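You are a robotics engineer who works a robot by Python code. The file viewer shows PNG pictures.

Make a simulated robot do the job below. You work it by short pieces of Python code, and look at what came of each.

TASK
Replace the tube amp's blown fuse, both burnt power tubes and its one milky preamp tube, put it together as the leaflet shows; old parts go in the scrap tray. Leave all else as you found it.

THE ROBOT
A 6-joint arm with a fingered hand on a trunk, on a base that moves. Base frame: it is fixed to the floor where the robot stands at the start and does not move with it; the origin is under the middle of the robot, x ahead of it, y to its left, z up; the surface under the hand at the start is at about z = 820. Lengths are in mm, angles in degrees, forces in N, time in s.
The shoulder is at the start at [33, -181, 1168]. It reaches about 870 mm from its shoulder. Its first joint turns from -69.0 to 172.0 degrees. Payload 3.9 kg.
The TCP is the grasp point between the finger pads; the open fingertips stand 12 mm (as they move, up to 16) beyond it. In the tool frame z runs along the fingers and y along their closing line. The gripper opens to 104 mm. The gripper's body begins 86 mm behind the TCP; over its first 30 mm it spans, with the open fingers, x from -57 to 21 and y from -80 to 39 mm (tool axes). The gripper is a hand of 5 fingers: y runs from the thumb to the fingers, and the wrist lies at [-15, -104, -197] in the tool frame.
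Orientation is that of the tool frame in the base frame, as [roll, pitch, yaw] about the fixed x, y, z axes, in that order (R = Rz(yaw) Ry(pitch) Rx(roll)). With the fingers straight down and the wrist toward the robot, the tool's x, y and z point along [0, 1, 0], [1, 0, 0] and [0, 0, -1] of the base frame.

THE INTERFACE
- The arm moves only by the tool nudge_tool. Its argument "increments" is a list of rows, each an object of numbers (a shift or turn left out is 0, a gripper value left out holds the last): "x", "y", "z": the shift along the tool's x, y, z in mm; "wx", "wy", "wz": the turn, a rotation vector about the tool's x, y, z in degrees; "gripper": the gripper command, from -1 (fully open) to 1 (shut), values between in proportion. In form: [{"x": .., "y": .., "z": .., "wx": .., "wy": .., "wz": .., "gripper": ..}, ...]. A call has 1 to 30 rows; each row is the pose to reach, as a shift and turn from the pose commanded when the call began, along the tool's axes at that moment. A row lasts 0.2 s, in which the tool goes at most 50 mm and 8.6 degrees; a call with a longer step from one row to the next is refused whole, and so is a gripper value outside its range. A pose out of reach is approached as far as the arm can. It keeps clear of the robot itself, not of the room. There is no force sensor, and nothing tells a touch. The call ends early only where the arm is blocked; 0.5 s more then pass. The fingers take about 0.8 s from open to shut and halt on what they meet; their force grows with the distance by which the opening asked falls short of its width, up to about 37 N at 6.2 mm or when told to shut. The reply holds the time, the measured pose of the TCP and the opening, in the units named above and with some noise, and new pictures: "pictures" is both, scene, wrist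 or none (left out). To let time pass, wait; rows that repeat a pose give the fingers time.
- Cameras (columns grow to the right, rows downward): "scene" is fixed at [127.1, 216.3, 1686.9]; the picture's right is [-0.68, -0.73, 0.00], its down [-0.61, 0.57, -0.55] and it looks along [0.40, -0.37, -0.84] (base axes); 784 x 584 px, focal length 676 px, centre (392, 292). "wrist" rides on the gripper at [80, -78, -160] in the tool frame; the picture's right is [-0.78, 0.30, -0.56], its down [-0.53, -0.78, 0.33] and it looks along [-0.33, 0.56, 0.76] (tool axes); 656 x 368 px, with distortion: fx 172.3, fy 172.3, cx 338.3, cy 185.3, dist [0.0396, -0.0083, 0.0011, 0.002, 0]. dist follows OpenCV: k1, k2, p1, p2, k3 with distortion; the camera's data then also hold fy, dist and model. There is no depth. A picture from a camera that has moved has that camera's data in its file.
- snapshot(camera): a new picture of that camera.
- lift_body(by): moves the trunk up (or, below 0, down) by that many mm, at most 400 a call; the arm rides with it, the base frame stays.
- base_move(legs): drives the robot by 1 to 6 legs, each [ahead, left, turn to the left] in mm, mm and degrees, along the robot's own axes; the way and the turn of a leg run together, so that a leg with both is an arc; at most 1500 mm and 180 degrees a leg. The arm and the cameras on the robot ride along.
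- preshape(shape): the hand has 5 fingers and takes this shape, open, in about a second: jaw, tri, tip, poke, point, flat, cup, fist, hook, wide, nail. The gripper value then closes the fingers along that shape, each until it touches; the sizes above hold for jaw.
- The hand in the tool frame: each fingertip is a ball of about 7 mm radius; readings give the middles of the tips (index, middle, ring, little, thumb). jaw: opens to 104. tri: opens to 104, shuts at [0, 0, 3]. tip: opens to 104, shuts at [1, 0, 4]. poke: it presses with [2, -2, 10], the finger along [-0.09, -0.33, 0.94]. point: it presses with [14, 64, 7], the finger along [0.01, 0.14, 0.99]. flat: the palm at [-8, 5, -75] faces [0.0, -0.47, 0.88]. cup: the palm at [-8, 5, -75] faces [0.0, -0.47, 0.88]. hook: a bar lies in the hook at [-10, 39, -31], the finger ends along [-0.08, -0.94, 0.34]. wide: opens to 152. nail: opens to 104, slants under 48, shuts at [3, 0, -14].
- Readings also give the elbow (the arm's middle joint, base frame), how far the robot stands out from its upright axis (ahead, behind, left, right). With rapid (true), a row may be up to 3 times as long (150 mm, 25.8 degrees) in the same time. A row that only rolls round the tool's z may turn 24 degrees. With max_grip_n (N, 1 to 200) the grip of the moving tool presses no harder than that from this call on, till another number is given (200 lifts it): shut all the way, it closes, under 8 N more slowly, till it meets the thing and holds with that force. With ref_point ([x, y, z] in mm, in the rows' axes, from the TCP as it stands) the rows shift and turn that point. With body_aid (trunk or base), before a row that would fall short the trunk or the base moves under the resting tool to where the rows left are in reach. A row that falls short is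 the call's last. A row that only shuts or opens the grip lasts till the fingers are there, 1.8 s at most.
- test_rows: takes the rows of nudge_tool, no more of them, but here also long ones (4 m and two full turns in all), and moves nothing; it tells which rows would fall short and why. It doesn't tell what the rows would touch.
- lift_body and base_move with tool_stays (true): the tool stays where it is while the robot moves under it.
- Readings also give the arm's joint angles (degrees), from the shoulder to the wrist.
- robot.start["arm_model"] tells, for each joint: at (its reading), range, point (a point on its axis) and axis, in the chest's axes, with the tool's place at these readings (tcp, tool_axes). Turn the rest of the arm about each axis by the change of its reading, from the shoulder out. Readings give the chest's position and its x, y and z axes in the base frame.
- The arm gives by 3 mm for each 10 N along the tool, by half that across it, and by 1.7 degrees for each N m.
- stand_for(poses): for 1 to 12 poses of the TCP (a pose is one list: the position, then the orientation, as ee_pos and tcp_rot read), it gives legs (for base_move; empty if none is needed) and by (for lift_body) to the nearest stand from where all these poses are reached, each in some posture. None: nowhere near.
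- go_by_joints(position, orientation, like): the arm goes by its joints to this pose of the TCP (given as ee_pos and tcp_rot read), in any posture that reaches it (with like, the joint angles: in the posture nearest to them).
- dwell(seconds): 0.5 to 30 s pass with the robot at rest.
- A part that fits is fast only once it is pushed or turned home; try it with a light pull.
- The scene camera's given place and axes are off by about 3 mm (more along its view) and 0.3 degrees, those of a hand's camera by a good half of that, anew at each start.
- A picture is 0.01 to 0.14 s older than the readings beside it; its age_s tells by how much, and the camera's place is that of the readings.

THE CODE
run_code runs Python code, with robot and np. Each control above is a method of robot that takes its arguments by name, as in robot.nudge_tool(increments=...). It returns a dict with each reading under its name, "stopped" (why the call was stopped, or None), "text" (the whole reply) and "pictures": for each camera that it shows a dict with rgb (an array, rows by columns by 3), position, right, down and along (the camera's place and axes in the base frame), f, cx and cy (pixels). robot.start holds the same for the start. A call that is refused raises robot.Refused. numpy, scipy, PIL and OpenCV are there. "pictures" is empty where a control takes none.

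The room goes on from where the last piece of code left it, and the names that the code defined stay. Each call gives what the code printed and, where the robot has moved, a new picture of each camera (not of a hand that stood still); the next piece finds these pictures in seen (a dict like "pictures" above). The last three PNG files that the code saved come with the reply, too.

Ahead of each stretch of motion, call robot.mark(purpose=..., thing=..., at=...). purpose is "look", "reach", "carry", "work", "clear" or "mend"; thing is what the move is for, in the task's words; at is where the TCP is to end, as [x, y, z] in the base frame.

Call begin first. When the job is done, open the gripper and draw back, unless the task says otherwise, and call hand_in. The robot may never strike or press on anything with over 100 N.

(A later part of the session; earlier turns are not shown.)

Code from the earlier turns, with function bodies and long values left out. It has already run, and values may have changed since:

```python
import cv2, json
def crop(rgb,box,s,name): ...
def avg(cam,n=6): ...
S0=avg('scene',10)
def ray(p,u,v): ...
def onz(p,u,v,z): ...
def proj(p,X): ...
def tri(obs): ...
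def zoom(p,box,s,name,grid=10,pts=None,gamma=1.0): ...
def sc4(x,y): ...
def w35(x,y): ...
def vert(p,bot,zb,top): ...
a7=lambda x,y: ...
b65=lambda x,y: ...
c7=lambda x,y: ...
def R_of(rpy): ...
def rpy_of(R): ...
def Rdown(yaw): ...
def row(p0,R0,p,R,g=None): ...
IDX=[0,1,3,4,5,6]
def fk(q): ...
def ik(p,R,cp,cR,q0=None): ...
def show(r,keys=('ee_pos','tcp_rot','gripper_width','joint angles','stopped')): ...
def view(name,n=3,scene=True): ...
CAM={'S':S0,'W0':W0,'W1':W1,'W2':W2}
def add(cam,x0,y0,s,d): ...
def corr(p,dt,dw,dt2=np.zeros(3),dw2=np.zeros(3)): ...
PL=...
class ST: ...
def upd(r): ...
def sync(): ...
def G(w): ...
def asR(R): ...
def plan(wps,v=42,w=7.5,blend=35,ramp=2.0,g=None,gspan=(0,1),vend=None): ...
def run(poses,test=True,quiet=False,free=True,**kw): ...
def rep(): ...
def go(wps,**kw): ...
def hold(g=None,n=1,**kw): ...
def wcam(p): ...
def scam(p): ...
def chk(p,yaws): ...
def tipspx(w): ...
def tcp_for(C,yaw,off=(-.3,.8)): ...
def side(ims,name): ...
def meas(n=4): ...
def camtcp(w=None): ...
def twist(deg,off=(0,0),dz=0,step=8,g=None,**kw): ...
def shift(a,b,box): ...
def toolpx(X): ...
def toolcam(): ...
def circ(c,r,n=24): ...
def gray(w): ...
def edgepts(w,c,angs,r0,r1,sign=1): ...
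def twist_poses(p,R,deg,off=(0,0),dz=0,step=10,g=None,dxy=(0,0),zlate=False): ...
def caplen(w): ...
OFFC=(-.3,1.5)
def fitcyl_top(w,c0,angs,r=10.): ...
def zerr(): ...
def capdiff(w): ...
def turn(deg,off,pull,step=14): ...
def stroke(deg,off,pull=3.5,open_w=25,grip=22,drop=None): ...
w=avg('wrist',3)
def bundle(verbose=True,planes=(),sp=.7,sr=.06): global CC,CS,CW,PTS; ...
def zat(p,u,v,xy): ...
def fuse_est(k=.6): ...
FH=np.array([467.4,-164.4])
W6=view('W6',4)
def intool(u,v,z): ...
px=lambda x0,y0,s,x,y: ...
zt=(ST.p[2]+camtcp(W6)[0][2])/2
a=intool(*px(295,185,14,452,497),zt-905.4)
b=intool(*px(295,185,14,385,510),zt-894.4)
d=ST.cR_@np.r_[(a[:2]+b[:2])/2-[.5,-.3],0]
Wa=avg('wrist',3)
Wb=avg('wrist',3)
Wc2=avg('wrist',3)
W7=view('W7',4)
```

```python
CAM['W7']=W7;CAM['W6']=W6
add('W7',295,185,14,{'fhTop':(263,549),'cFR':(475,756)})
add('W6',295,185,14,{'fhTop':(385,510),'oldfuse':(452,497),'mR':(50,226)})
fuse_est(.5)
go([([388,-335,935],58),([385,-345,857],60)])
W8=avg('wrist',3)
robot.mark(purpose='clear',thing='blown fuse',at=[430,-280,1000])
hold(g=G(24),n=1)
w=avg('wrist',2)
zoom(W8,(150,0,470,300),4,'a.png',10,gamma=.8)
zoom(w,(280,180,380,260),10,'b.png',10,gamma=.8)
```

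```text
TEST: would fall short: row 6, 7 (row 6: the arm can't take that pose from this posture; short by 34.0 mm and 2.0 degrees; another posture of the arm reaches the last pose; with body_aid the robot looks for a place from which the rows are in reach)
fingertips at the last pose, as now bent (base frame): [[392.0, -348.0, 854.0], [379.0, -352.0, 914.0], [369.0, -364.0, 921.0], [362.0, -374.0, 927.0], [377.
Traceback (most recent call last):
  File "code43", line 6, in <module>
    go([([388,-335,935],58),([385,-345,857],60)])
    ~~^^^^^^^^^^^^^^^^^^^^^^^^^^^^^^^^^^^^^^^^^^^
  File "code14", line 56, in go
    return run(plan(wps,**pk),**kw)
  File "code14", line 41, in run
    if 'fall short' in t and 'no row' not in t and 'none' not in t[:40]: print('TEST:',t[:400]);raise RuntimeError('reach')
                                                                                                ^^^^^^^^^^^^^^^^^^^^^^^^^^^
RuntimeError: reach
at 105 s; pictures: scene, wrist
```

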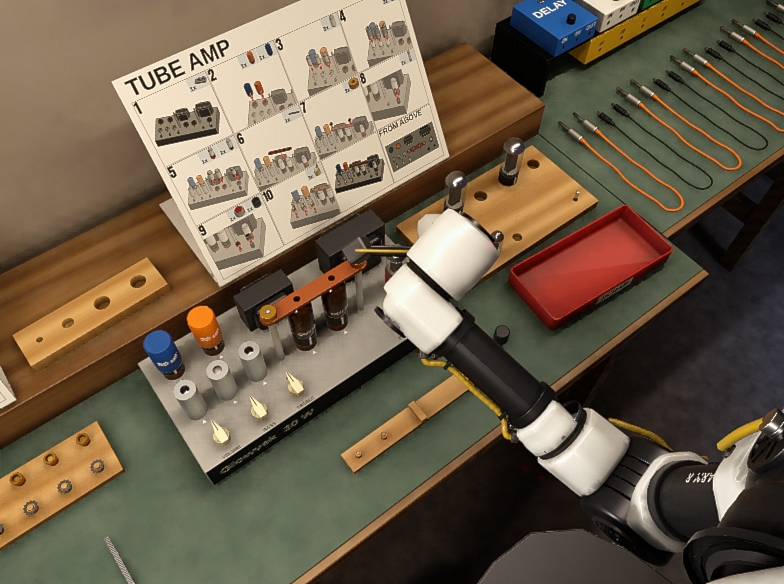

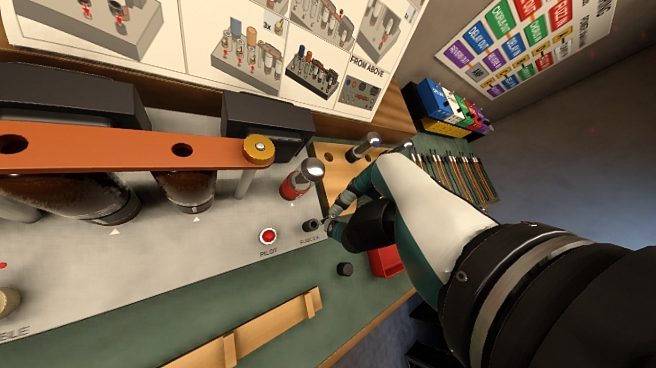

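```python
def trace(poses,every=1):
    q=ST.q.copy();out=[]
    for i,(p,R,g) in enumerate(poses):
        q,e,pts=ik(p,R,ST.cp,ST.cR,q)
        if i%every==0 or i==len(poses)-1: out.append(f'{p.round(0)} {q[IDX].round(0)} e{e:.0f} elbow{pts[2].round(0)}')
    print('\n'.join(out))
def tst(poses):
    return [robot.test_rows(increments=[row(ST.cp_,ST.cR_,p,R) for p,R,g in poses[i:i+30]])['text'].split('\n')[0][:200] for i in range(0,len(poses),30)]
for wp in ([([388,-335,935],58),([385,-345,857],60)],[([400,-335,915],45),([398,-345,857],45)]):
    ps=plan(wp);trace(ps,2);print(tst(ps))
```

```text
[ 463. -174.  944.] [  4.  15. 109. -14. -90.  51.] e0 elbow[  92. -111. 1022.]
[ 436. -232.  941.] [ -7.  33. 114.   2. -84.  59.] e0 elbow[  47. -215. 1062.]
[ 406. -297.  937.] [-34.  70. 115.  17. -59.  87.] e0 elbow[  30. -347. 1230.]
[ 386. -340.  894.] [-43.  73. 105.  12. -42.  91.] e0 elbow[  25. -352. 1248.]
[ 385. -345.  857.] [-31.  56. 100.  14. -44.  69.] e0 elbow[  -5. -313. 1164.]
["would fall short: row 6, 7 (row 6: the arm can't take that pose from this posture; short by 34.0 mm and 2.0 degrees; another posture of the arm reaches the last pose; with body_aid the robot looks for"]
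[ 463. -175.  943.] [  4.  15. 109. -14. -90.  51.] e0 elbow[  93. -111. 1022.]
[ 438. -238.  932.] [ -5.  31. 111.  -1. -85.  61.] e0 elbow[  54. -202. 1054.]
[ 410. -309.  919.] [-21.  52. 110.  12. -71.  77.] e0 elbow[  19. -299. 1140.]
[ 398. -343.  867.] [-22.  49. 100.  10. -60.  75.] e0 elbow[   9. -288. 1127.]
[ 398. -345.  857.] [-21.  47.  98.   9. -59.  73.] e0 elbow[   9. -280. 1118.]
['every row is in reach']
at 105 s; pictures: scene, wrist
```

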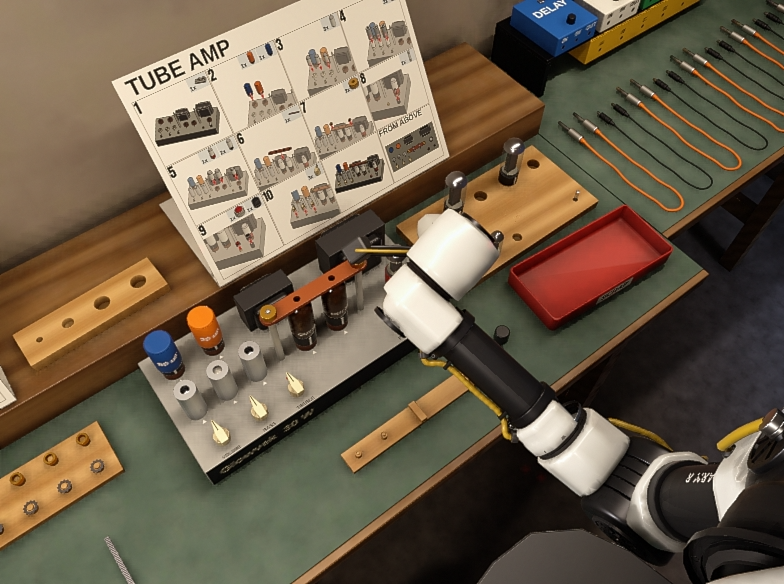

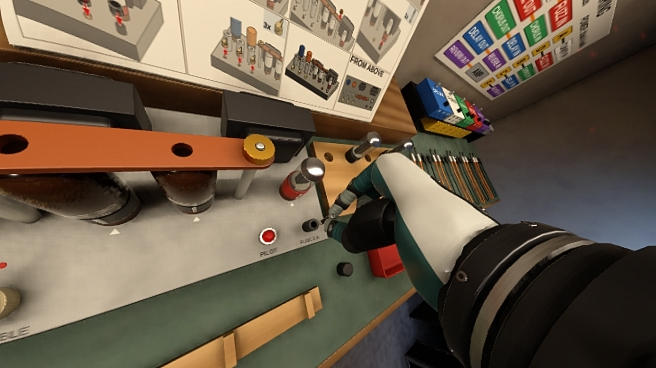

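```python
go([([398,-335,912],43),([395,-345,857],42)])
W8=avg('wrist',3)
robot.mark(purpose='clear',thing='blown fuse',at=[440,-250,1010])
hold(g=G(24),n=1)
w=avg('wrist',2)
zoom(W8,(150,0,470,300),4,'a.png',10,gamma=.8)
zoom(w,(280,180,380,260),10,'b.png',10,gamma=.8)
```

```text
pos [ 395.4 -347.2  857.4] rot [179.9, -0.2, 41.9] w 4.2 | err [ 0.4 -2.2  0.4] [ 0.06 -0.22 -0.1 ] | q [-21.  47.   0.  99.   7. -62.  76.] chest z 1338.5
pos [ 395.2 -346.8  857.9] rot [179.9, -0.2, 41.9] w 25.3 | err [ 0.2 -1.8  0.9] [ 0.06 -0.22 -0.1 ] | q [-21.  47.   0. 100.   7. -62.  76.] chest z 1338.5
at 109 s; pictures: scene, wrist, a.png, b.png
```

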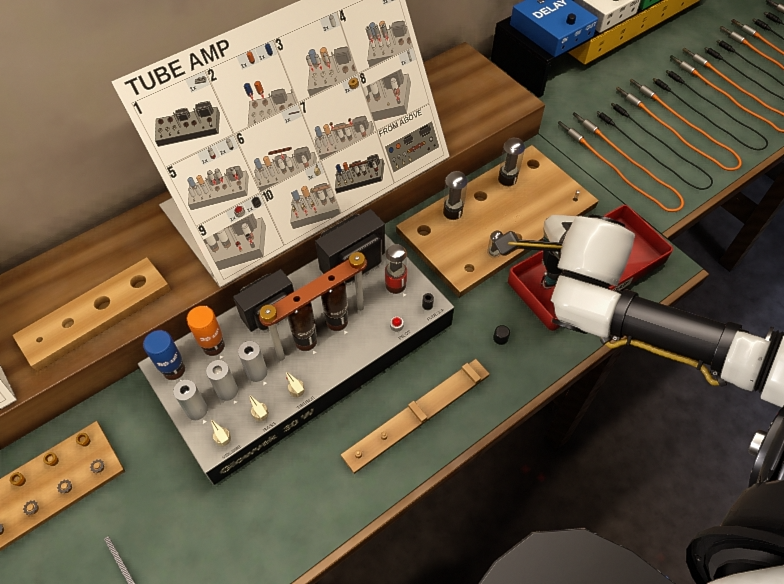

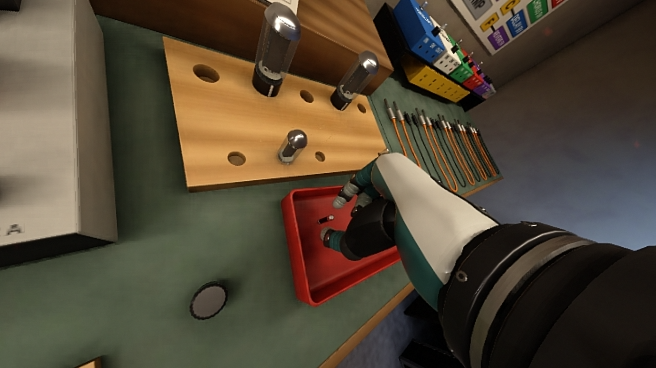

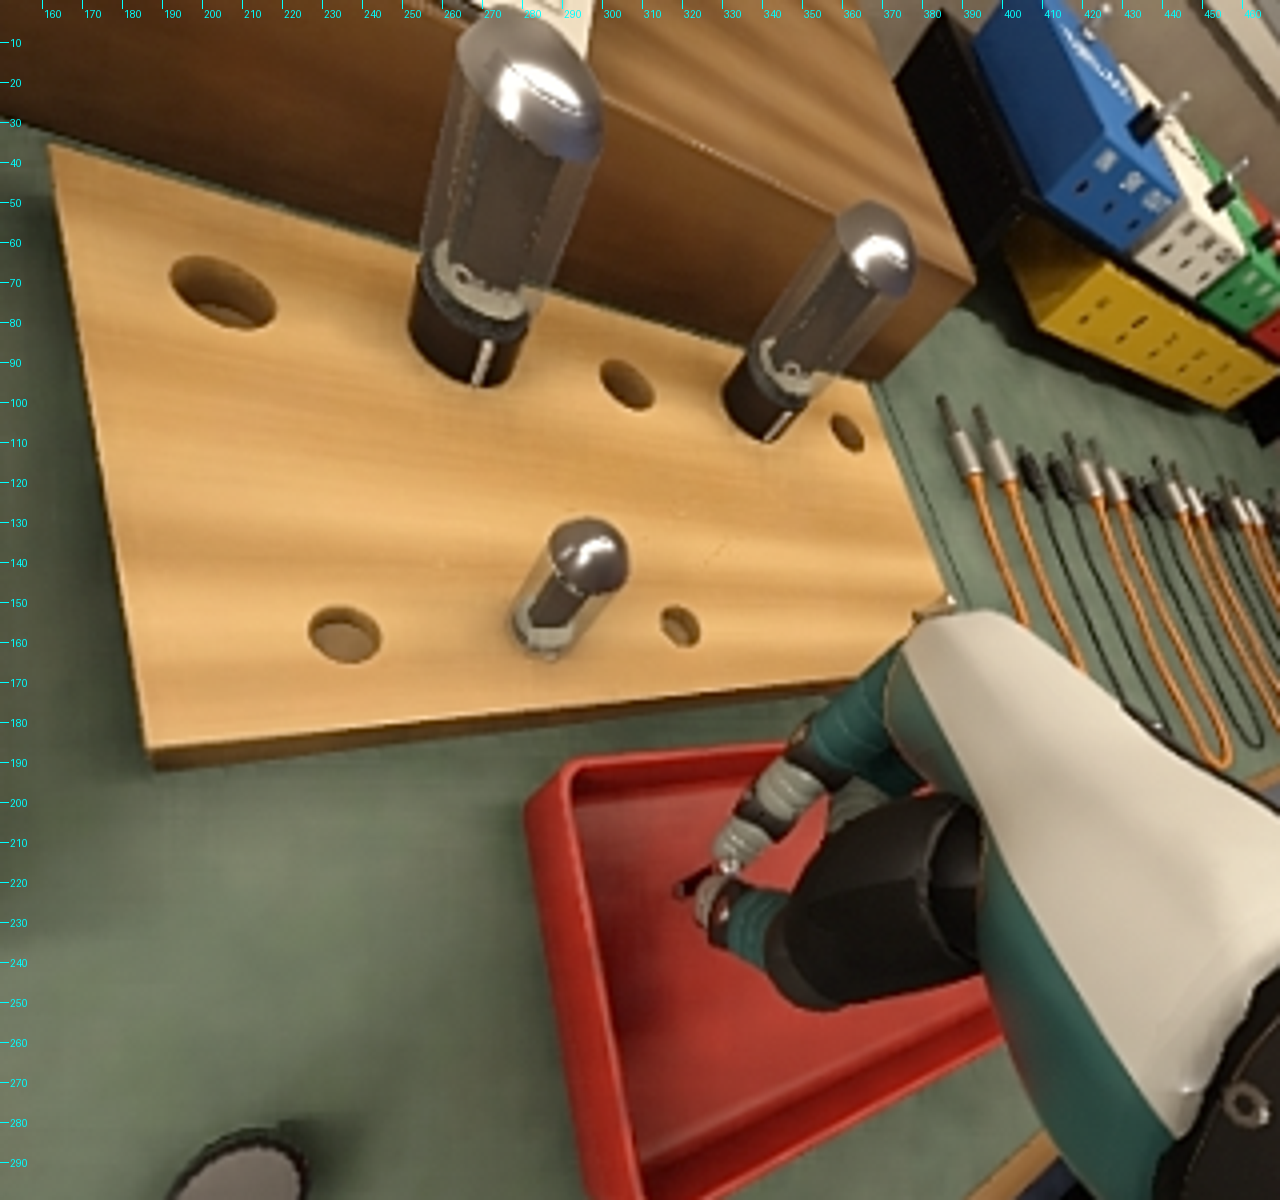

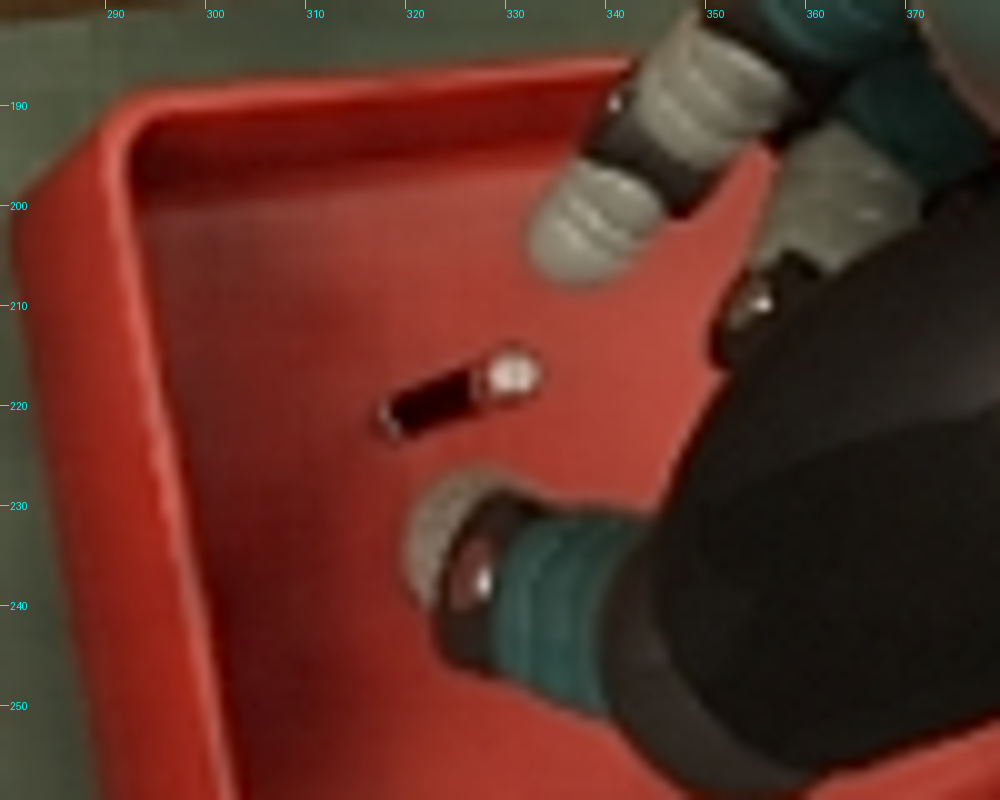

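```python
CAM['W8']=W8
add('W8',150,0,4,{'bBL':(48,144),'bFL':(146,750),'h1':(223,292),'h3':(628,385),'h5':(848,432),'s1':(344,634),'s3':(680,626),'fusetop':(951,600),'bBR':(868,383)})
bundle(planes=PL)
for p in ([529,-92,993],[542,38,993]):
    chk(p,(90,70,50,30,10));chk(p,(110,130,150,160,170,180))
for nm,p in (('R',[529,-92,993]),('L',[542,38,993])):
    for yaw in (20,40,60,70,80,90,160,170,180):
        t=robot.test_rows(increments=[row(ST.cp_,ST.cR_,[440,-250,950],Rdown(60)),row(ST.cp_,ST.cR_,[500,-150,1010],Rdown(90)),row(ST.cp_,ST.cR_,p,Rdown(110)),row(ST.cp_,ST.cR_,p,Rdown(yaw))])['text'].split('\n')[0][:130]
        print(nm,yaw,t)
```

```text
scene [ 0.4  -0.47 -1.05 -0.06 -0.13 -0.1 ] wrist [ 0.88  0.34 -0.1   0.08 -0.08 -0.03] +- [1.17 0.92 1.58 0.08 0.07 0.1 ] rms 0.8068444715806738
{'W0': [-0.1, 0.4, 0.9], 'W1': [-1.2, -0.5, 0.7], 'W2': [-0.2, -0.3, -1.1], 'W3': [-0.1, -0.3, -0.7], 'W5': [0.2, 0.5, 0.1], 'W4': [0.0, -0.5, 0.1], 'We': [-0.5, -1.6, 0.1], 'Wc': [0.3, -0.1, -0.1], 'W7': [0.5, -0.6, 0.2], 'W6': [-0.2, 0.2, -0.2], 'W8': [0.9, 1.2, 0.1]}
  big S tr2tf [-0.22  0.88]
  big W1 fusetop [1.3  0.21]
  big W2 tr1tb [-0.02  2.16]
{'bBL': [624.6, -250.3, 837.8], 'bBR': [595.9, -547.0, 837.9], 'bFL': [467.2, -234.6, 837.6], 'bFR': [438.0, -531.0, 837.8], 'cBR': [627.7, -209.1, 873.7], 'cBRb': [629.8, -206.3, 821.2], 'cFR': [440.9, -191.5, 873.6], 'cFRb': [440.7, -191.6, 823.0], 'captop': [467.4, -164.5, 910.2], 'fhTop': [468.0, -164.9, 894.5], 'fusehole': [465.3, -504.3, 838.2], 'fusetop': [465.0, -502.9, 857.7], 'h1': [587.9, -275.7, 838.0], 'h3': [576.2, -394.8, 837.9], 'h5': [564.8, -513.7, 837.9], 'hole1': [538.4, -1.3, 983.2], 'hole2': [533.3, -52.7, 983.2], 'leafBR': [637.2, -378.7, 895.1], 'mO': [598.0, 97.7, 874.0], 'mP2': [531.1, 122.5, 873.7],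 'mP3': [526.8, 78.1, 873.7], 'mR': [503.2, -152.8, 873.8], 'mT1': [517.8, 1.0, 873.9], 'mT2': [513.0, -50.7, 873.7], 'nutL': [542.4, 38.0, 993.1], 'nutR': [529.3, -92.6, 993.3], 'oldfuse': [467.3, -164.5, 906.1], 's1': [487.9, -275.8, 837.9], 's3': [478.0, -375.1, 837.8], 'stBR': [376.2, -174.4, 827.3], 'stFR': [346.6, -171.0, 828.8], 'tr1tb': [622.2, -32.8, 930.4], 'tr1tf': [595.0, -29.1, 928.4], 'tr1tl': [601.3, 44.3, 929.0], 'tr2b': [611.3, -185.3, 873.5], 'tr2f': [577.6, -182.1, 873.7], 'tr2tf': [576.9, -182.6, 942.1], 'tr2tl': [585.9, -89.0, 942.4]}
[529, -92, 993]  90:[ 16.  13. 109.   8. -88.  10.] 70:[ 17.   5. 106. -11. -90.  24.] 50:[ 20.  -1. 100. -27. -93.  39.] 30:[ 25.  -4.  92. -38. -98.  57.] 10:[  30.   -5.   82.  -43. -106.   75.]
[529, -92, 993]  110:[ 16.  21. 109.  27. -86.  -4.] 130:[ 18.  27. 105.  45. -87. -21.] 150:[ 24.  29.  97.  58. -93. -41.] 160:[ 27.  28.  92.  61. -98. -51.] 170:[  31.   27.   87.   63. -104.  -61.] 180:[  35.   25.   81.   63. -110.  -71.]
[542, 38, 993]  90:[ 21. -13. 101. -17. -85.   3.] 70:[ 22. -18.  96. -34. -84.  22.] 50:[ 25. -21.  88. -47. -87.  43.] 30:[ 29. -21.  79. -54. -94.  64.] 10:[  35.  -20.   68.  -55. -105.   85.]
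[542, 38, 993]  110:[ 22.  -7. 103.   1. -89. -12.] 130:[ 25.   0. 102.  19. -94. -26.] 150:[ 29.   5.  96.  34. -99. -41.] 160:[  31.    6.   93.   40. -102.  -49.] 170:[  34.    7.   88.   44. -106.  -57.] 180:[  38.    7.   82.   46. -110.  -66.]
R 20 every row is in reach
R 40 every row is in reach
R 60 every row is in reach
R 70 every row is in reach
R 80 every row is in reach
R 90 every row is in reach
R 160 every row is in reach
R 170 every row is in reach
R 180 every row is in reach
L 20 would fall short: row 4 (row 4: the arm would meet the robot's body; short by 0.0 mm and 81.0 degrees; another posture of the arm 
L 40 would fall short: row 4 (row 4: the arm would meet the robot's body; short by 0.0 mm and 60.0 degrees; another posture of the arm 
L 60 would fall short: row 4 (row 4: the arm would meet the robot's body; short by 0.0 mm and 40.0 degrees; another posture of the arm 
L 70 would fall short: row 4 (row 4: the arm would meet the robot's body; short by 0.0 mm and 31.0 degrees; no clear posture reaches th
L 80 would fall short: row 4 (row 4: the arm would meet the robot's body; short by 0.0 mm and 20.0 degrees; no clear posture reaches th
L 90 would fall short: row 4 (row 4: the arm would meet the robot's body; short by 0.0 mm and 11.0 degrees; no clear posture reaches th
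L 160 every row is in reach
L 170 every row is in reach
L 180 every row is in reach
at 109 s; pictures: scene, wrist
```

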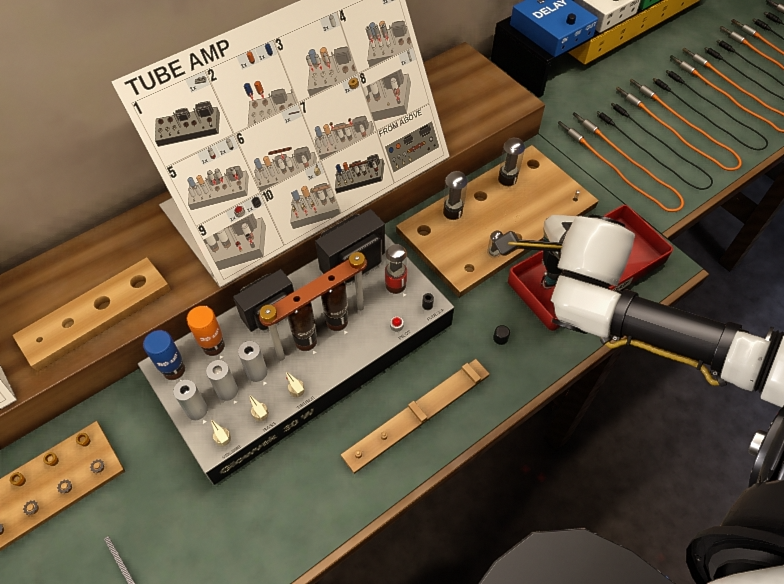

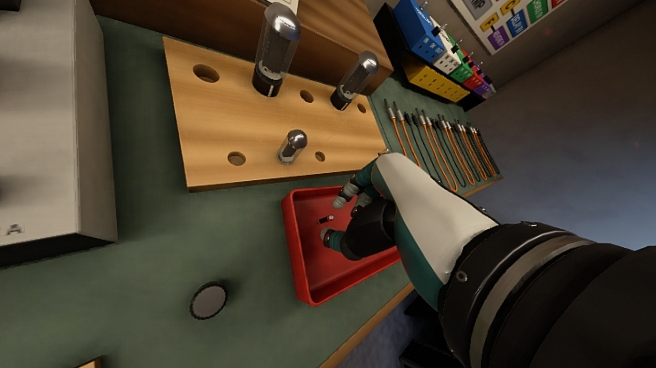

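```python
fuse_est(.5)
robot.mark(purpose='reach',thing='right thumb nut of the tube clamp',at=[529,-92,993])
NR=np.array([529.3,-92.6]);NL=np.array([542.4,38.0])
ps=plan([([398,-340,905],42,25),([455,-225,985],35),([522,-102,1035],25)],g=G(90),gspan=(.3,1))
print(tst(ps));run(ps)
r=robot.preshape(shape='tri');upd(r);ST.g=-1.
fuse_est(.6)
go([(tcp_for([NR[0],NR[1],1010],25,OFFC),25)],v=8,g=G(28),gspan=(0,.9))
print(ST.r['fingertips'])
W9=view('W9',4)
zoom(W9,(290,180,370,260),12,'a.png',5,gamma=.8,pts=np.r_[tipspx(W9)[[0,1,4]],proj(wcam(W9),circ([NR[0],NR[1],993],10))])
```

```text
['every row is in reach']
pos [ 523.4 -100.  1033.3] rot [179.9, 0.1, 24.9] w 90.8 | err [ 1.4  2.  -1.7] [-0.13  0.05 -0.1 ] | q [  28.   -3.    0.   95.  -40. -106.   56.] chest z 1338.5
pos [ 528.9  -90.3 1008.5] rot [179.9, 0.1, 24.9] w 29.6 | err [-0.04  0.81 -1.5 ] [-0.13  0.05 -0.1 ] | q [  27.   -5.    0.   91.  -41. -102.   59.] chest z 1338.5
[[8.7, 19.9, 4.5], [-9.1, 21.6, 4.7], [-25.6, -7.0, -54.3], [-36.0, -8.5, -62.0], [0.4, -23.1, 2.8]]
at 115 s; pictures: scene, wrist, a.png
```

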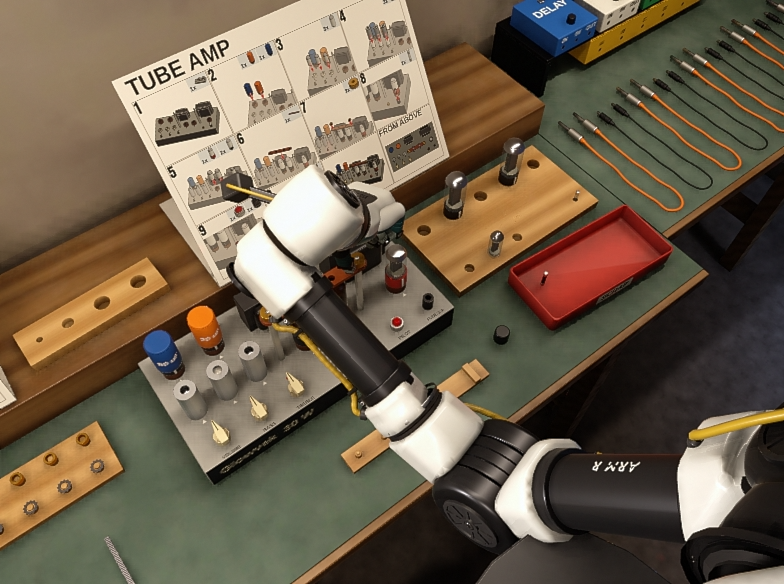

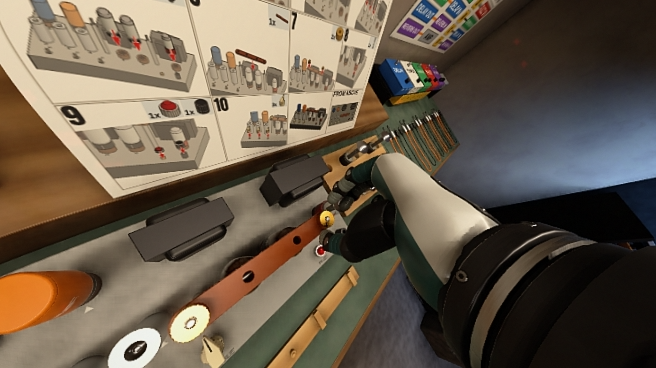

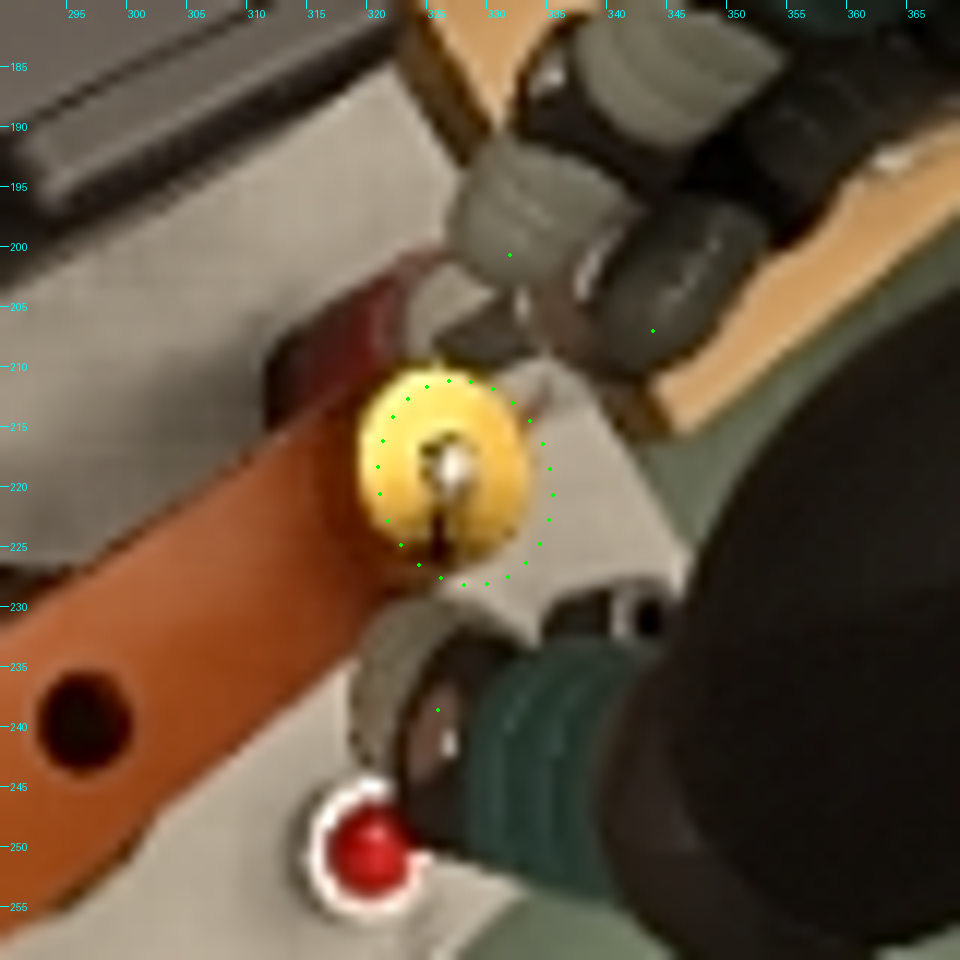

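```python
def znow(w=None):
    w=w or robot.snapshot(camera='wrist')['pictures']['wrist']
    return (ST.p[2]+camtcp(w)[0][2])/2
zt=znow(W9);print(zt,ST.cp_)
a=intool(*px(290,180,12,445,468),zt-992.3);print(a)
d=ST.cR_@np.r_[a[:2]-[-.5,1.8],0];print(d)
ST.cp_[2]=.3*ST.cp_[2]+.7*zt
go([(np.r_[ST.cp_[:2]+d[:2],993.0],)],v=8)
Wa=avg('wrist',3)
hold(g=1,max_grip_n=18);print(ST.r['fingertips'])
Wb=avg('wrist',3)
side([zoom(x,(305,190,360,245),12,None,5,gamma=.8) for x in (Wa,Wb)],'a.png')
print(shift(Wa,Wb,(130,150,290,280)))
```

```text
1007.8930294031121 [ 528.9  -91.1 1010. ]
[ 1.   0.7 15.6]
[ 0.9  1.6 -0. ]
pos [529.  -90.1 997. ] rot [-179.9, 0.0, 25.0] w 28.8 | err [-0.83 -0.58  4.  ] [ 0.09  0.04 -0.  ] | q [  26.   -5.    0.   90.  -41. -101.   60.] chest z 1338.8
pos [529.8 -87.3 998.3] rot [180.0, -0.1, 25.0] w 2.0 | err [-0.03  2.22  5.3 ] [ 0.04 -0.09  0.  ] | q [  26.   -5.    0.   90.  -41. -101.   60.] chest z 1337.8
[[9.1, 7.7, 4.7], [-9.3, 16.8, 3.6], [-25.5, -7.4, -56.1], [-36.0, -8.5, -62.0], [-0.1, -11.0, 4.2]]
[1.0099999904632568, 0.7699999809265137]
at 118 s; pictures: scene, wrist, a.png
```

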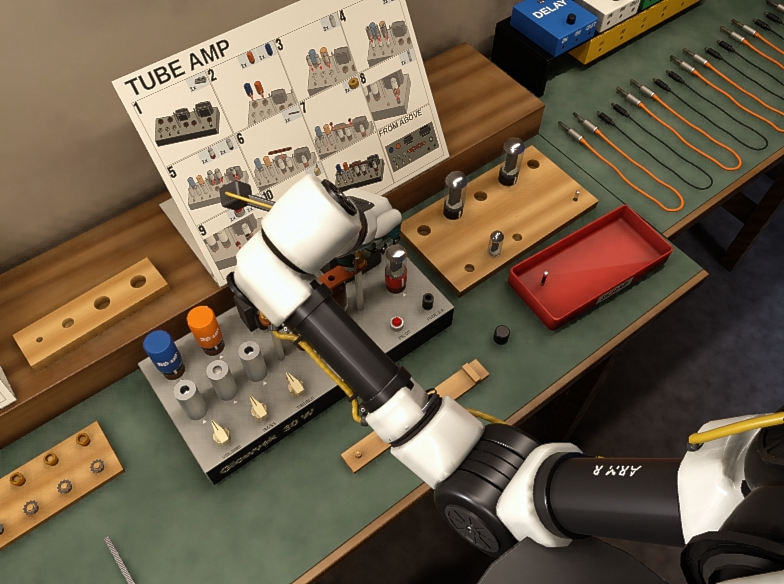

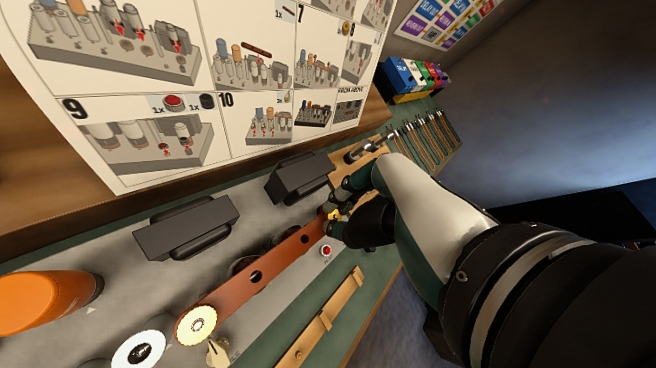

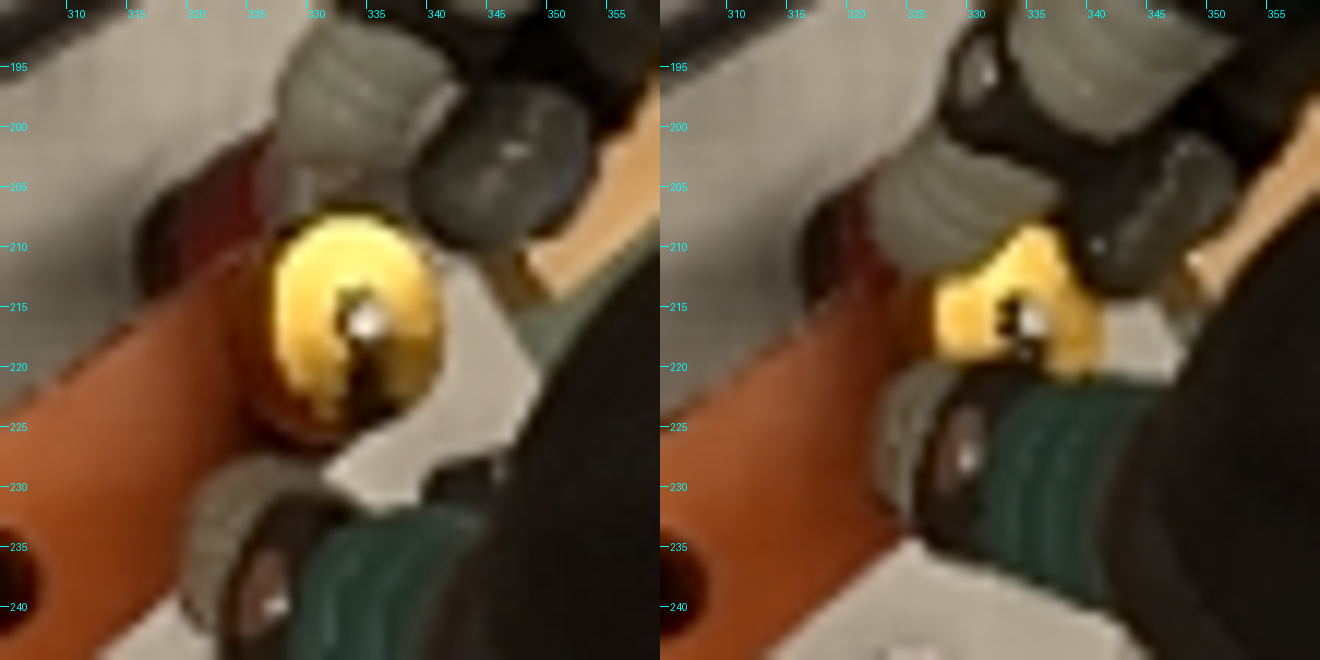

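```python
print([camtcp(x)[0] for x in (W9,Wa,Wb)])
print(ST.r['text'])
print(robot.test_rows(increments=[dict(z=5),dict(z=15),dict(z=30)])['text'])
Sx=avg('scene',4)
zoom(Sx,(200,160,640,584),3,'a.png',20,gamma=.6)
zoom(Wa,(0,0,440,368),3.3,'b.png',20,pts=proj(wcam(Wa),list(PTS.values())))
```

```text
[array([ 530.3,  -91.9, 1007.3]), array([530.5, -88.7, 996.4]), array([530. , -87.9, 997.3])]
clock: 117.6
ee_pos: [529.8, -87.3, 998.3]
tcp_rot: [180.0, -0.1, 25.0]
gripper_width: 2.0
shape: tri
fingertips: [[9.1, 7.7, 4.7], [-9.3, 16.8, 3.6], [-25.5, -7.4, -56.1], [-36.0, -8.5, -62.0], [-0.1, -11.0, 4.2]]
joint angles: [26.3, -4.9, 0.0, 90.0, -40.7, -100.6, 60.4]
elbow: [195.5, 13.7, 1056.3]
joints allow a turn about the tool's z of: [30.0, -160.0]
trunk travel left (down, up): [-441.0, 16.0]
robot x, y, heading: [-2.9, 142.5, 7.1]
stands out: [534.0, 289.0, 285.0, 353.0]
chest position: [-30.1, 139.5, 1337.8]
chest axes: [[0.9922, 0.1244, -0.0015], [-0.1244, 0.9922, 0.0006], [0.0016, -0.0004, 1.0]]
every row is in reach
fingertips at the last pose, as now bent (base frame): [[541.0, -93.0, 959.0], [528.0, -108.0, 960.0], [504.0, -93.0, 1020.0], [494.0, -97.0, 1026.0], [525.0, -79.0, 960.0]]
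at 118 s; pictures: scene, wrist, a.png, b.png
```

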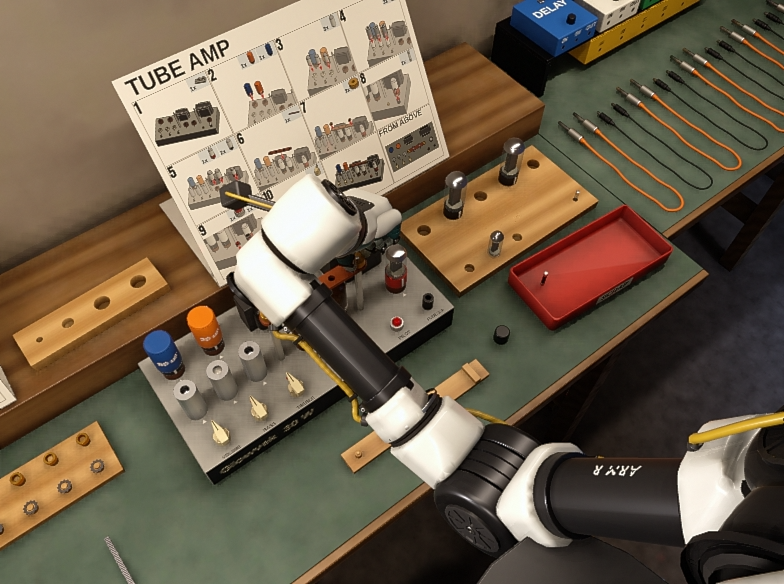

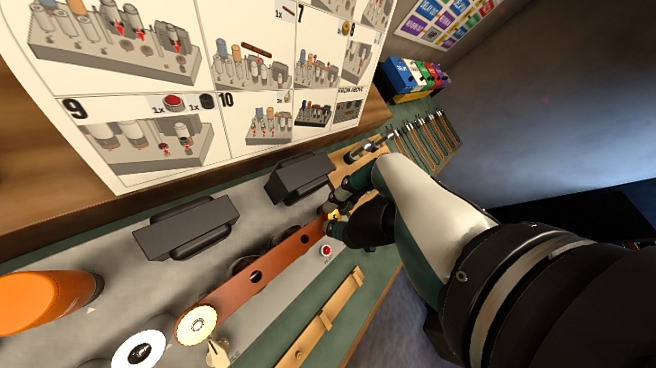

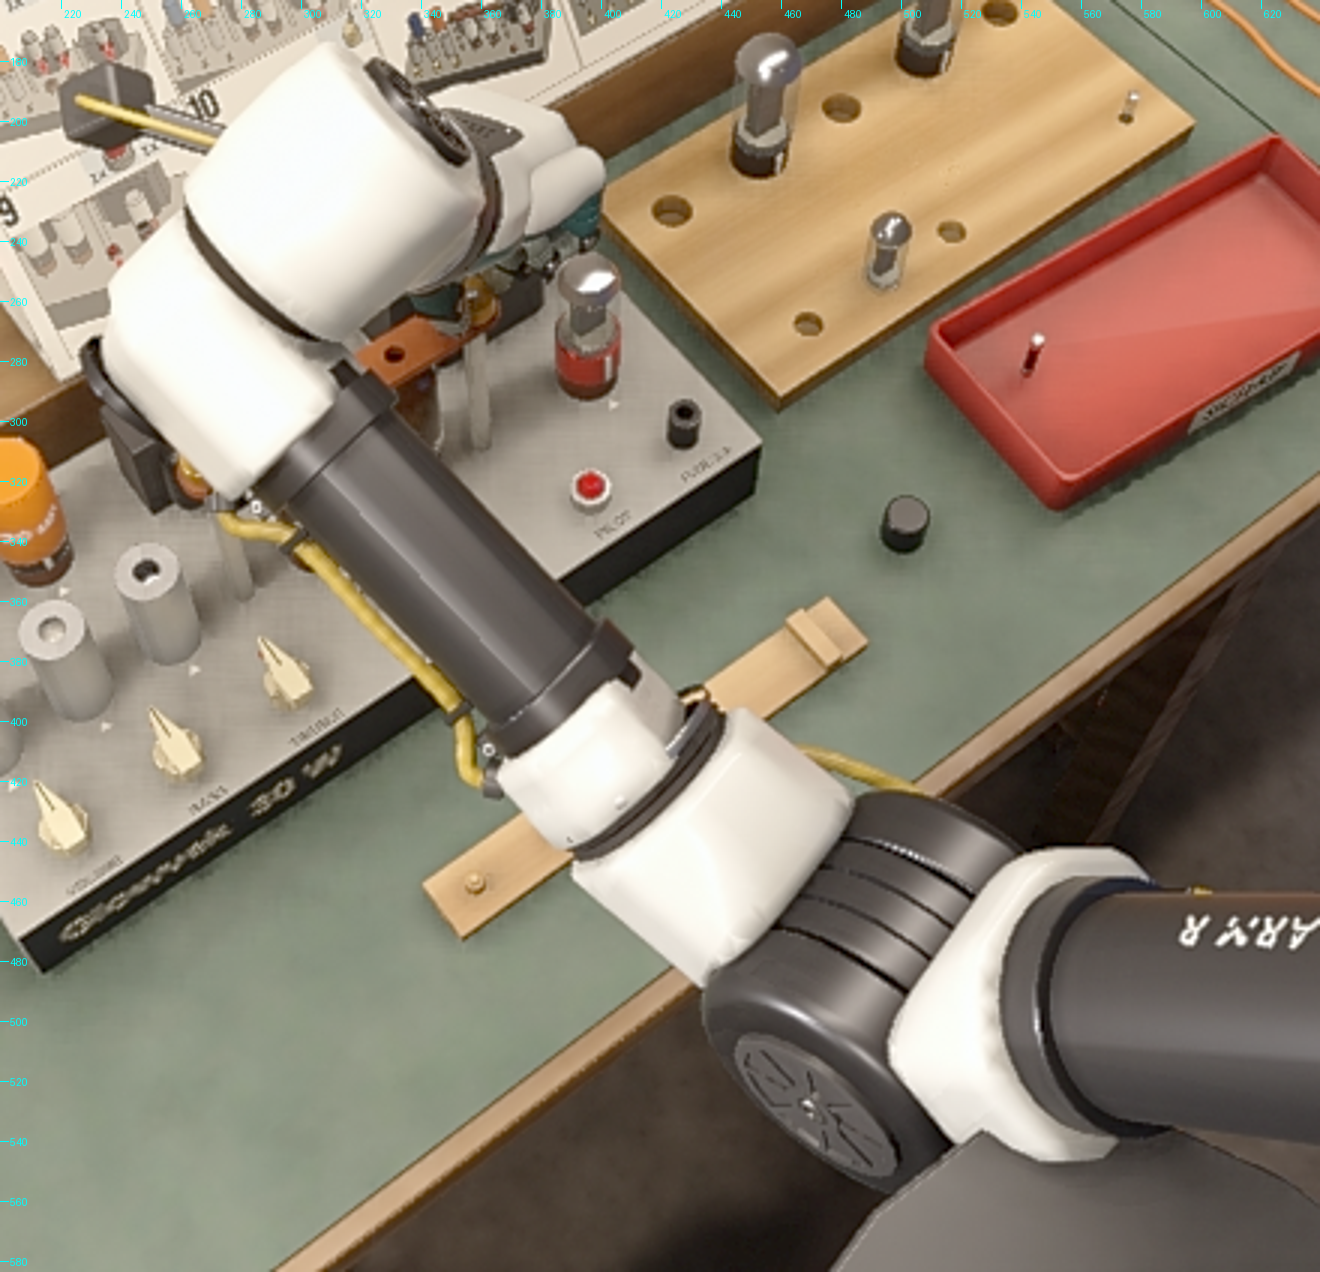

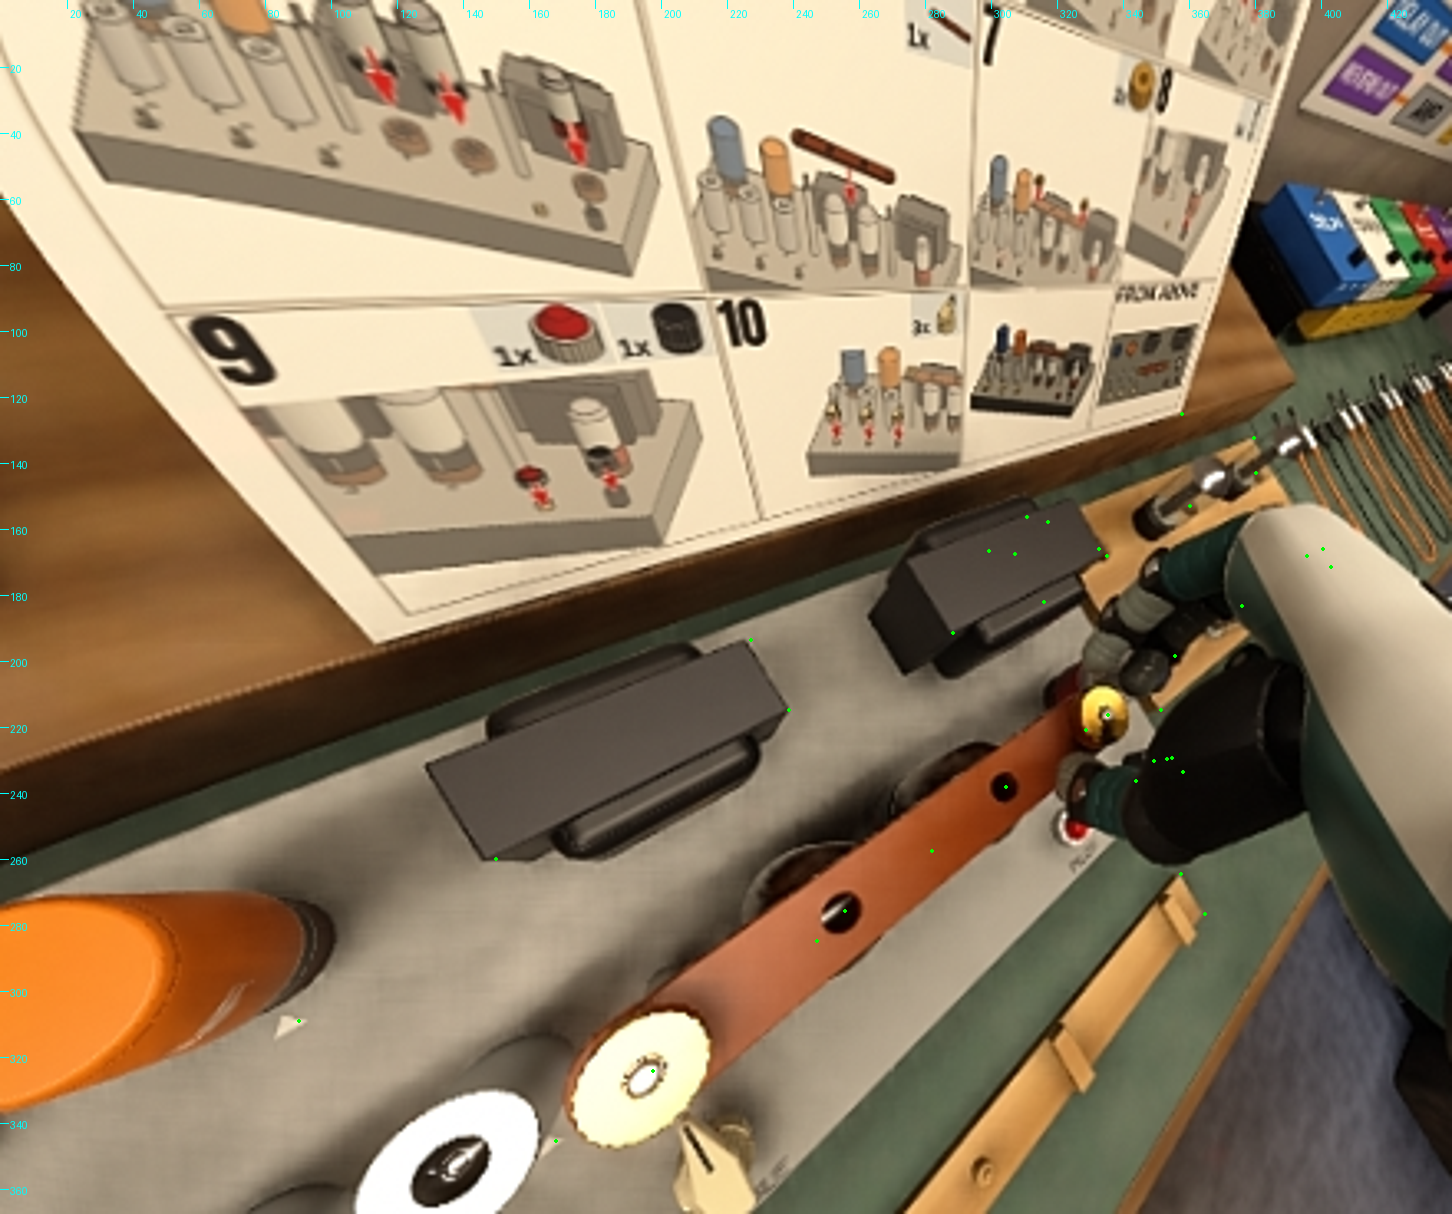

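```python
def cmdpose():
    # commanded pose, read from test_rows (moves nothing)
    import re
    tips=ST.tips;acc=[]
    rng=np.random.default_rng(0)
    for i in range(6):
        d=rng.uniform(-1,1,3)
        t=robot.test_rows(increments=[dict(x=d[0],y=d[1],z=d[2])])['text']
        a=np.array(json.loads(t[t.index('[['):t.index(']]')+2]))
        acc.append((a-(tips+d)@ST.cR_.T).mean(0))
    return np.mean(acc,0),np.std(acc,0)
print(cmdpose(),ST.cp_)
ims=[]
for nm in ('We','W6','W7'):
    c=CC[nm];u,v=proj(c,PTS['nutR'])
    pts=np.r_[circ([529.3,-92.6,991.5],10),circ([529.3,-92.6,983.2],10)]
    ims.append(zoom(c,(u-30,v-22,u+25,v+38),9,None,10,gamma=.7,pts=proj(c,pts)))
side(ims,'a.png')
side([zoom(S0,(340,240,380,285),16,None,5,gamma=.7),zoom(Sx,(340,240,380,285),16,None,5,gamma=.5)],'b.png')
```

```text
(array([530. , -89.1, 993.8]), array([0.2, 0.1, 0.2])) [529.8 -89.5 993. ]
at 118 s; pictures: scene, wrist, a.png, b.png
```

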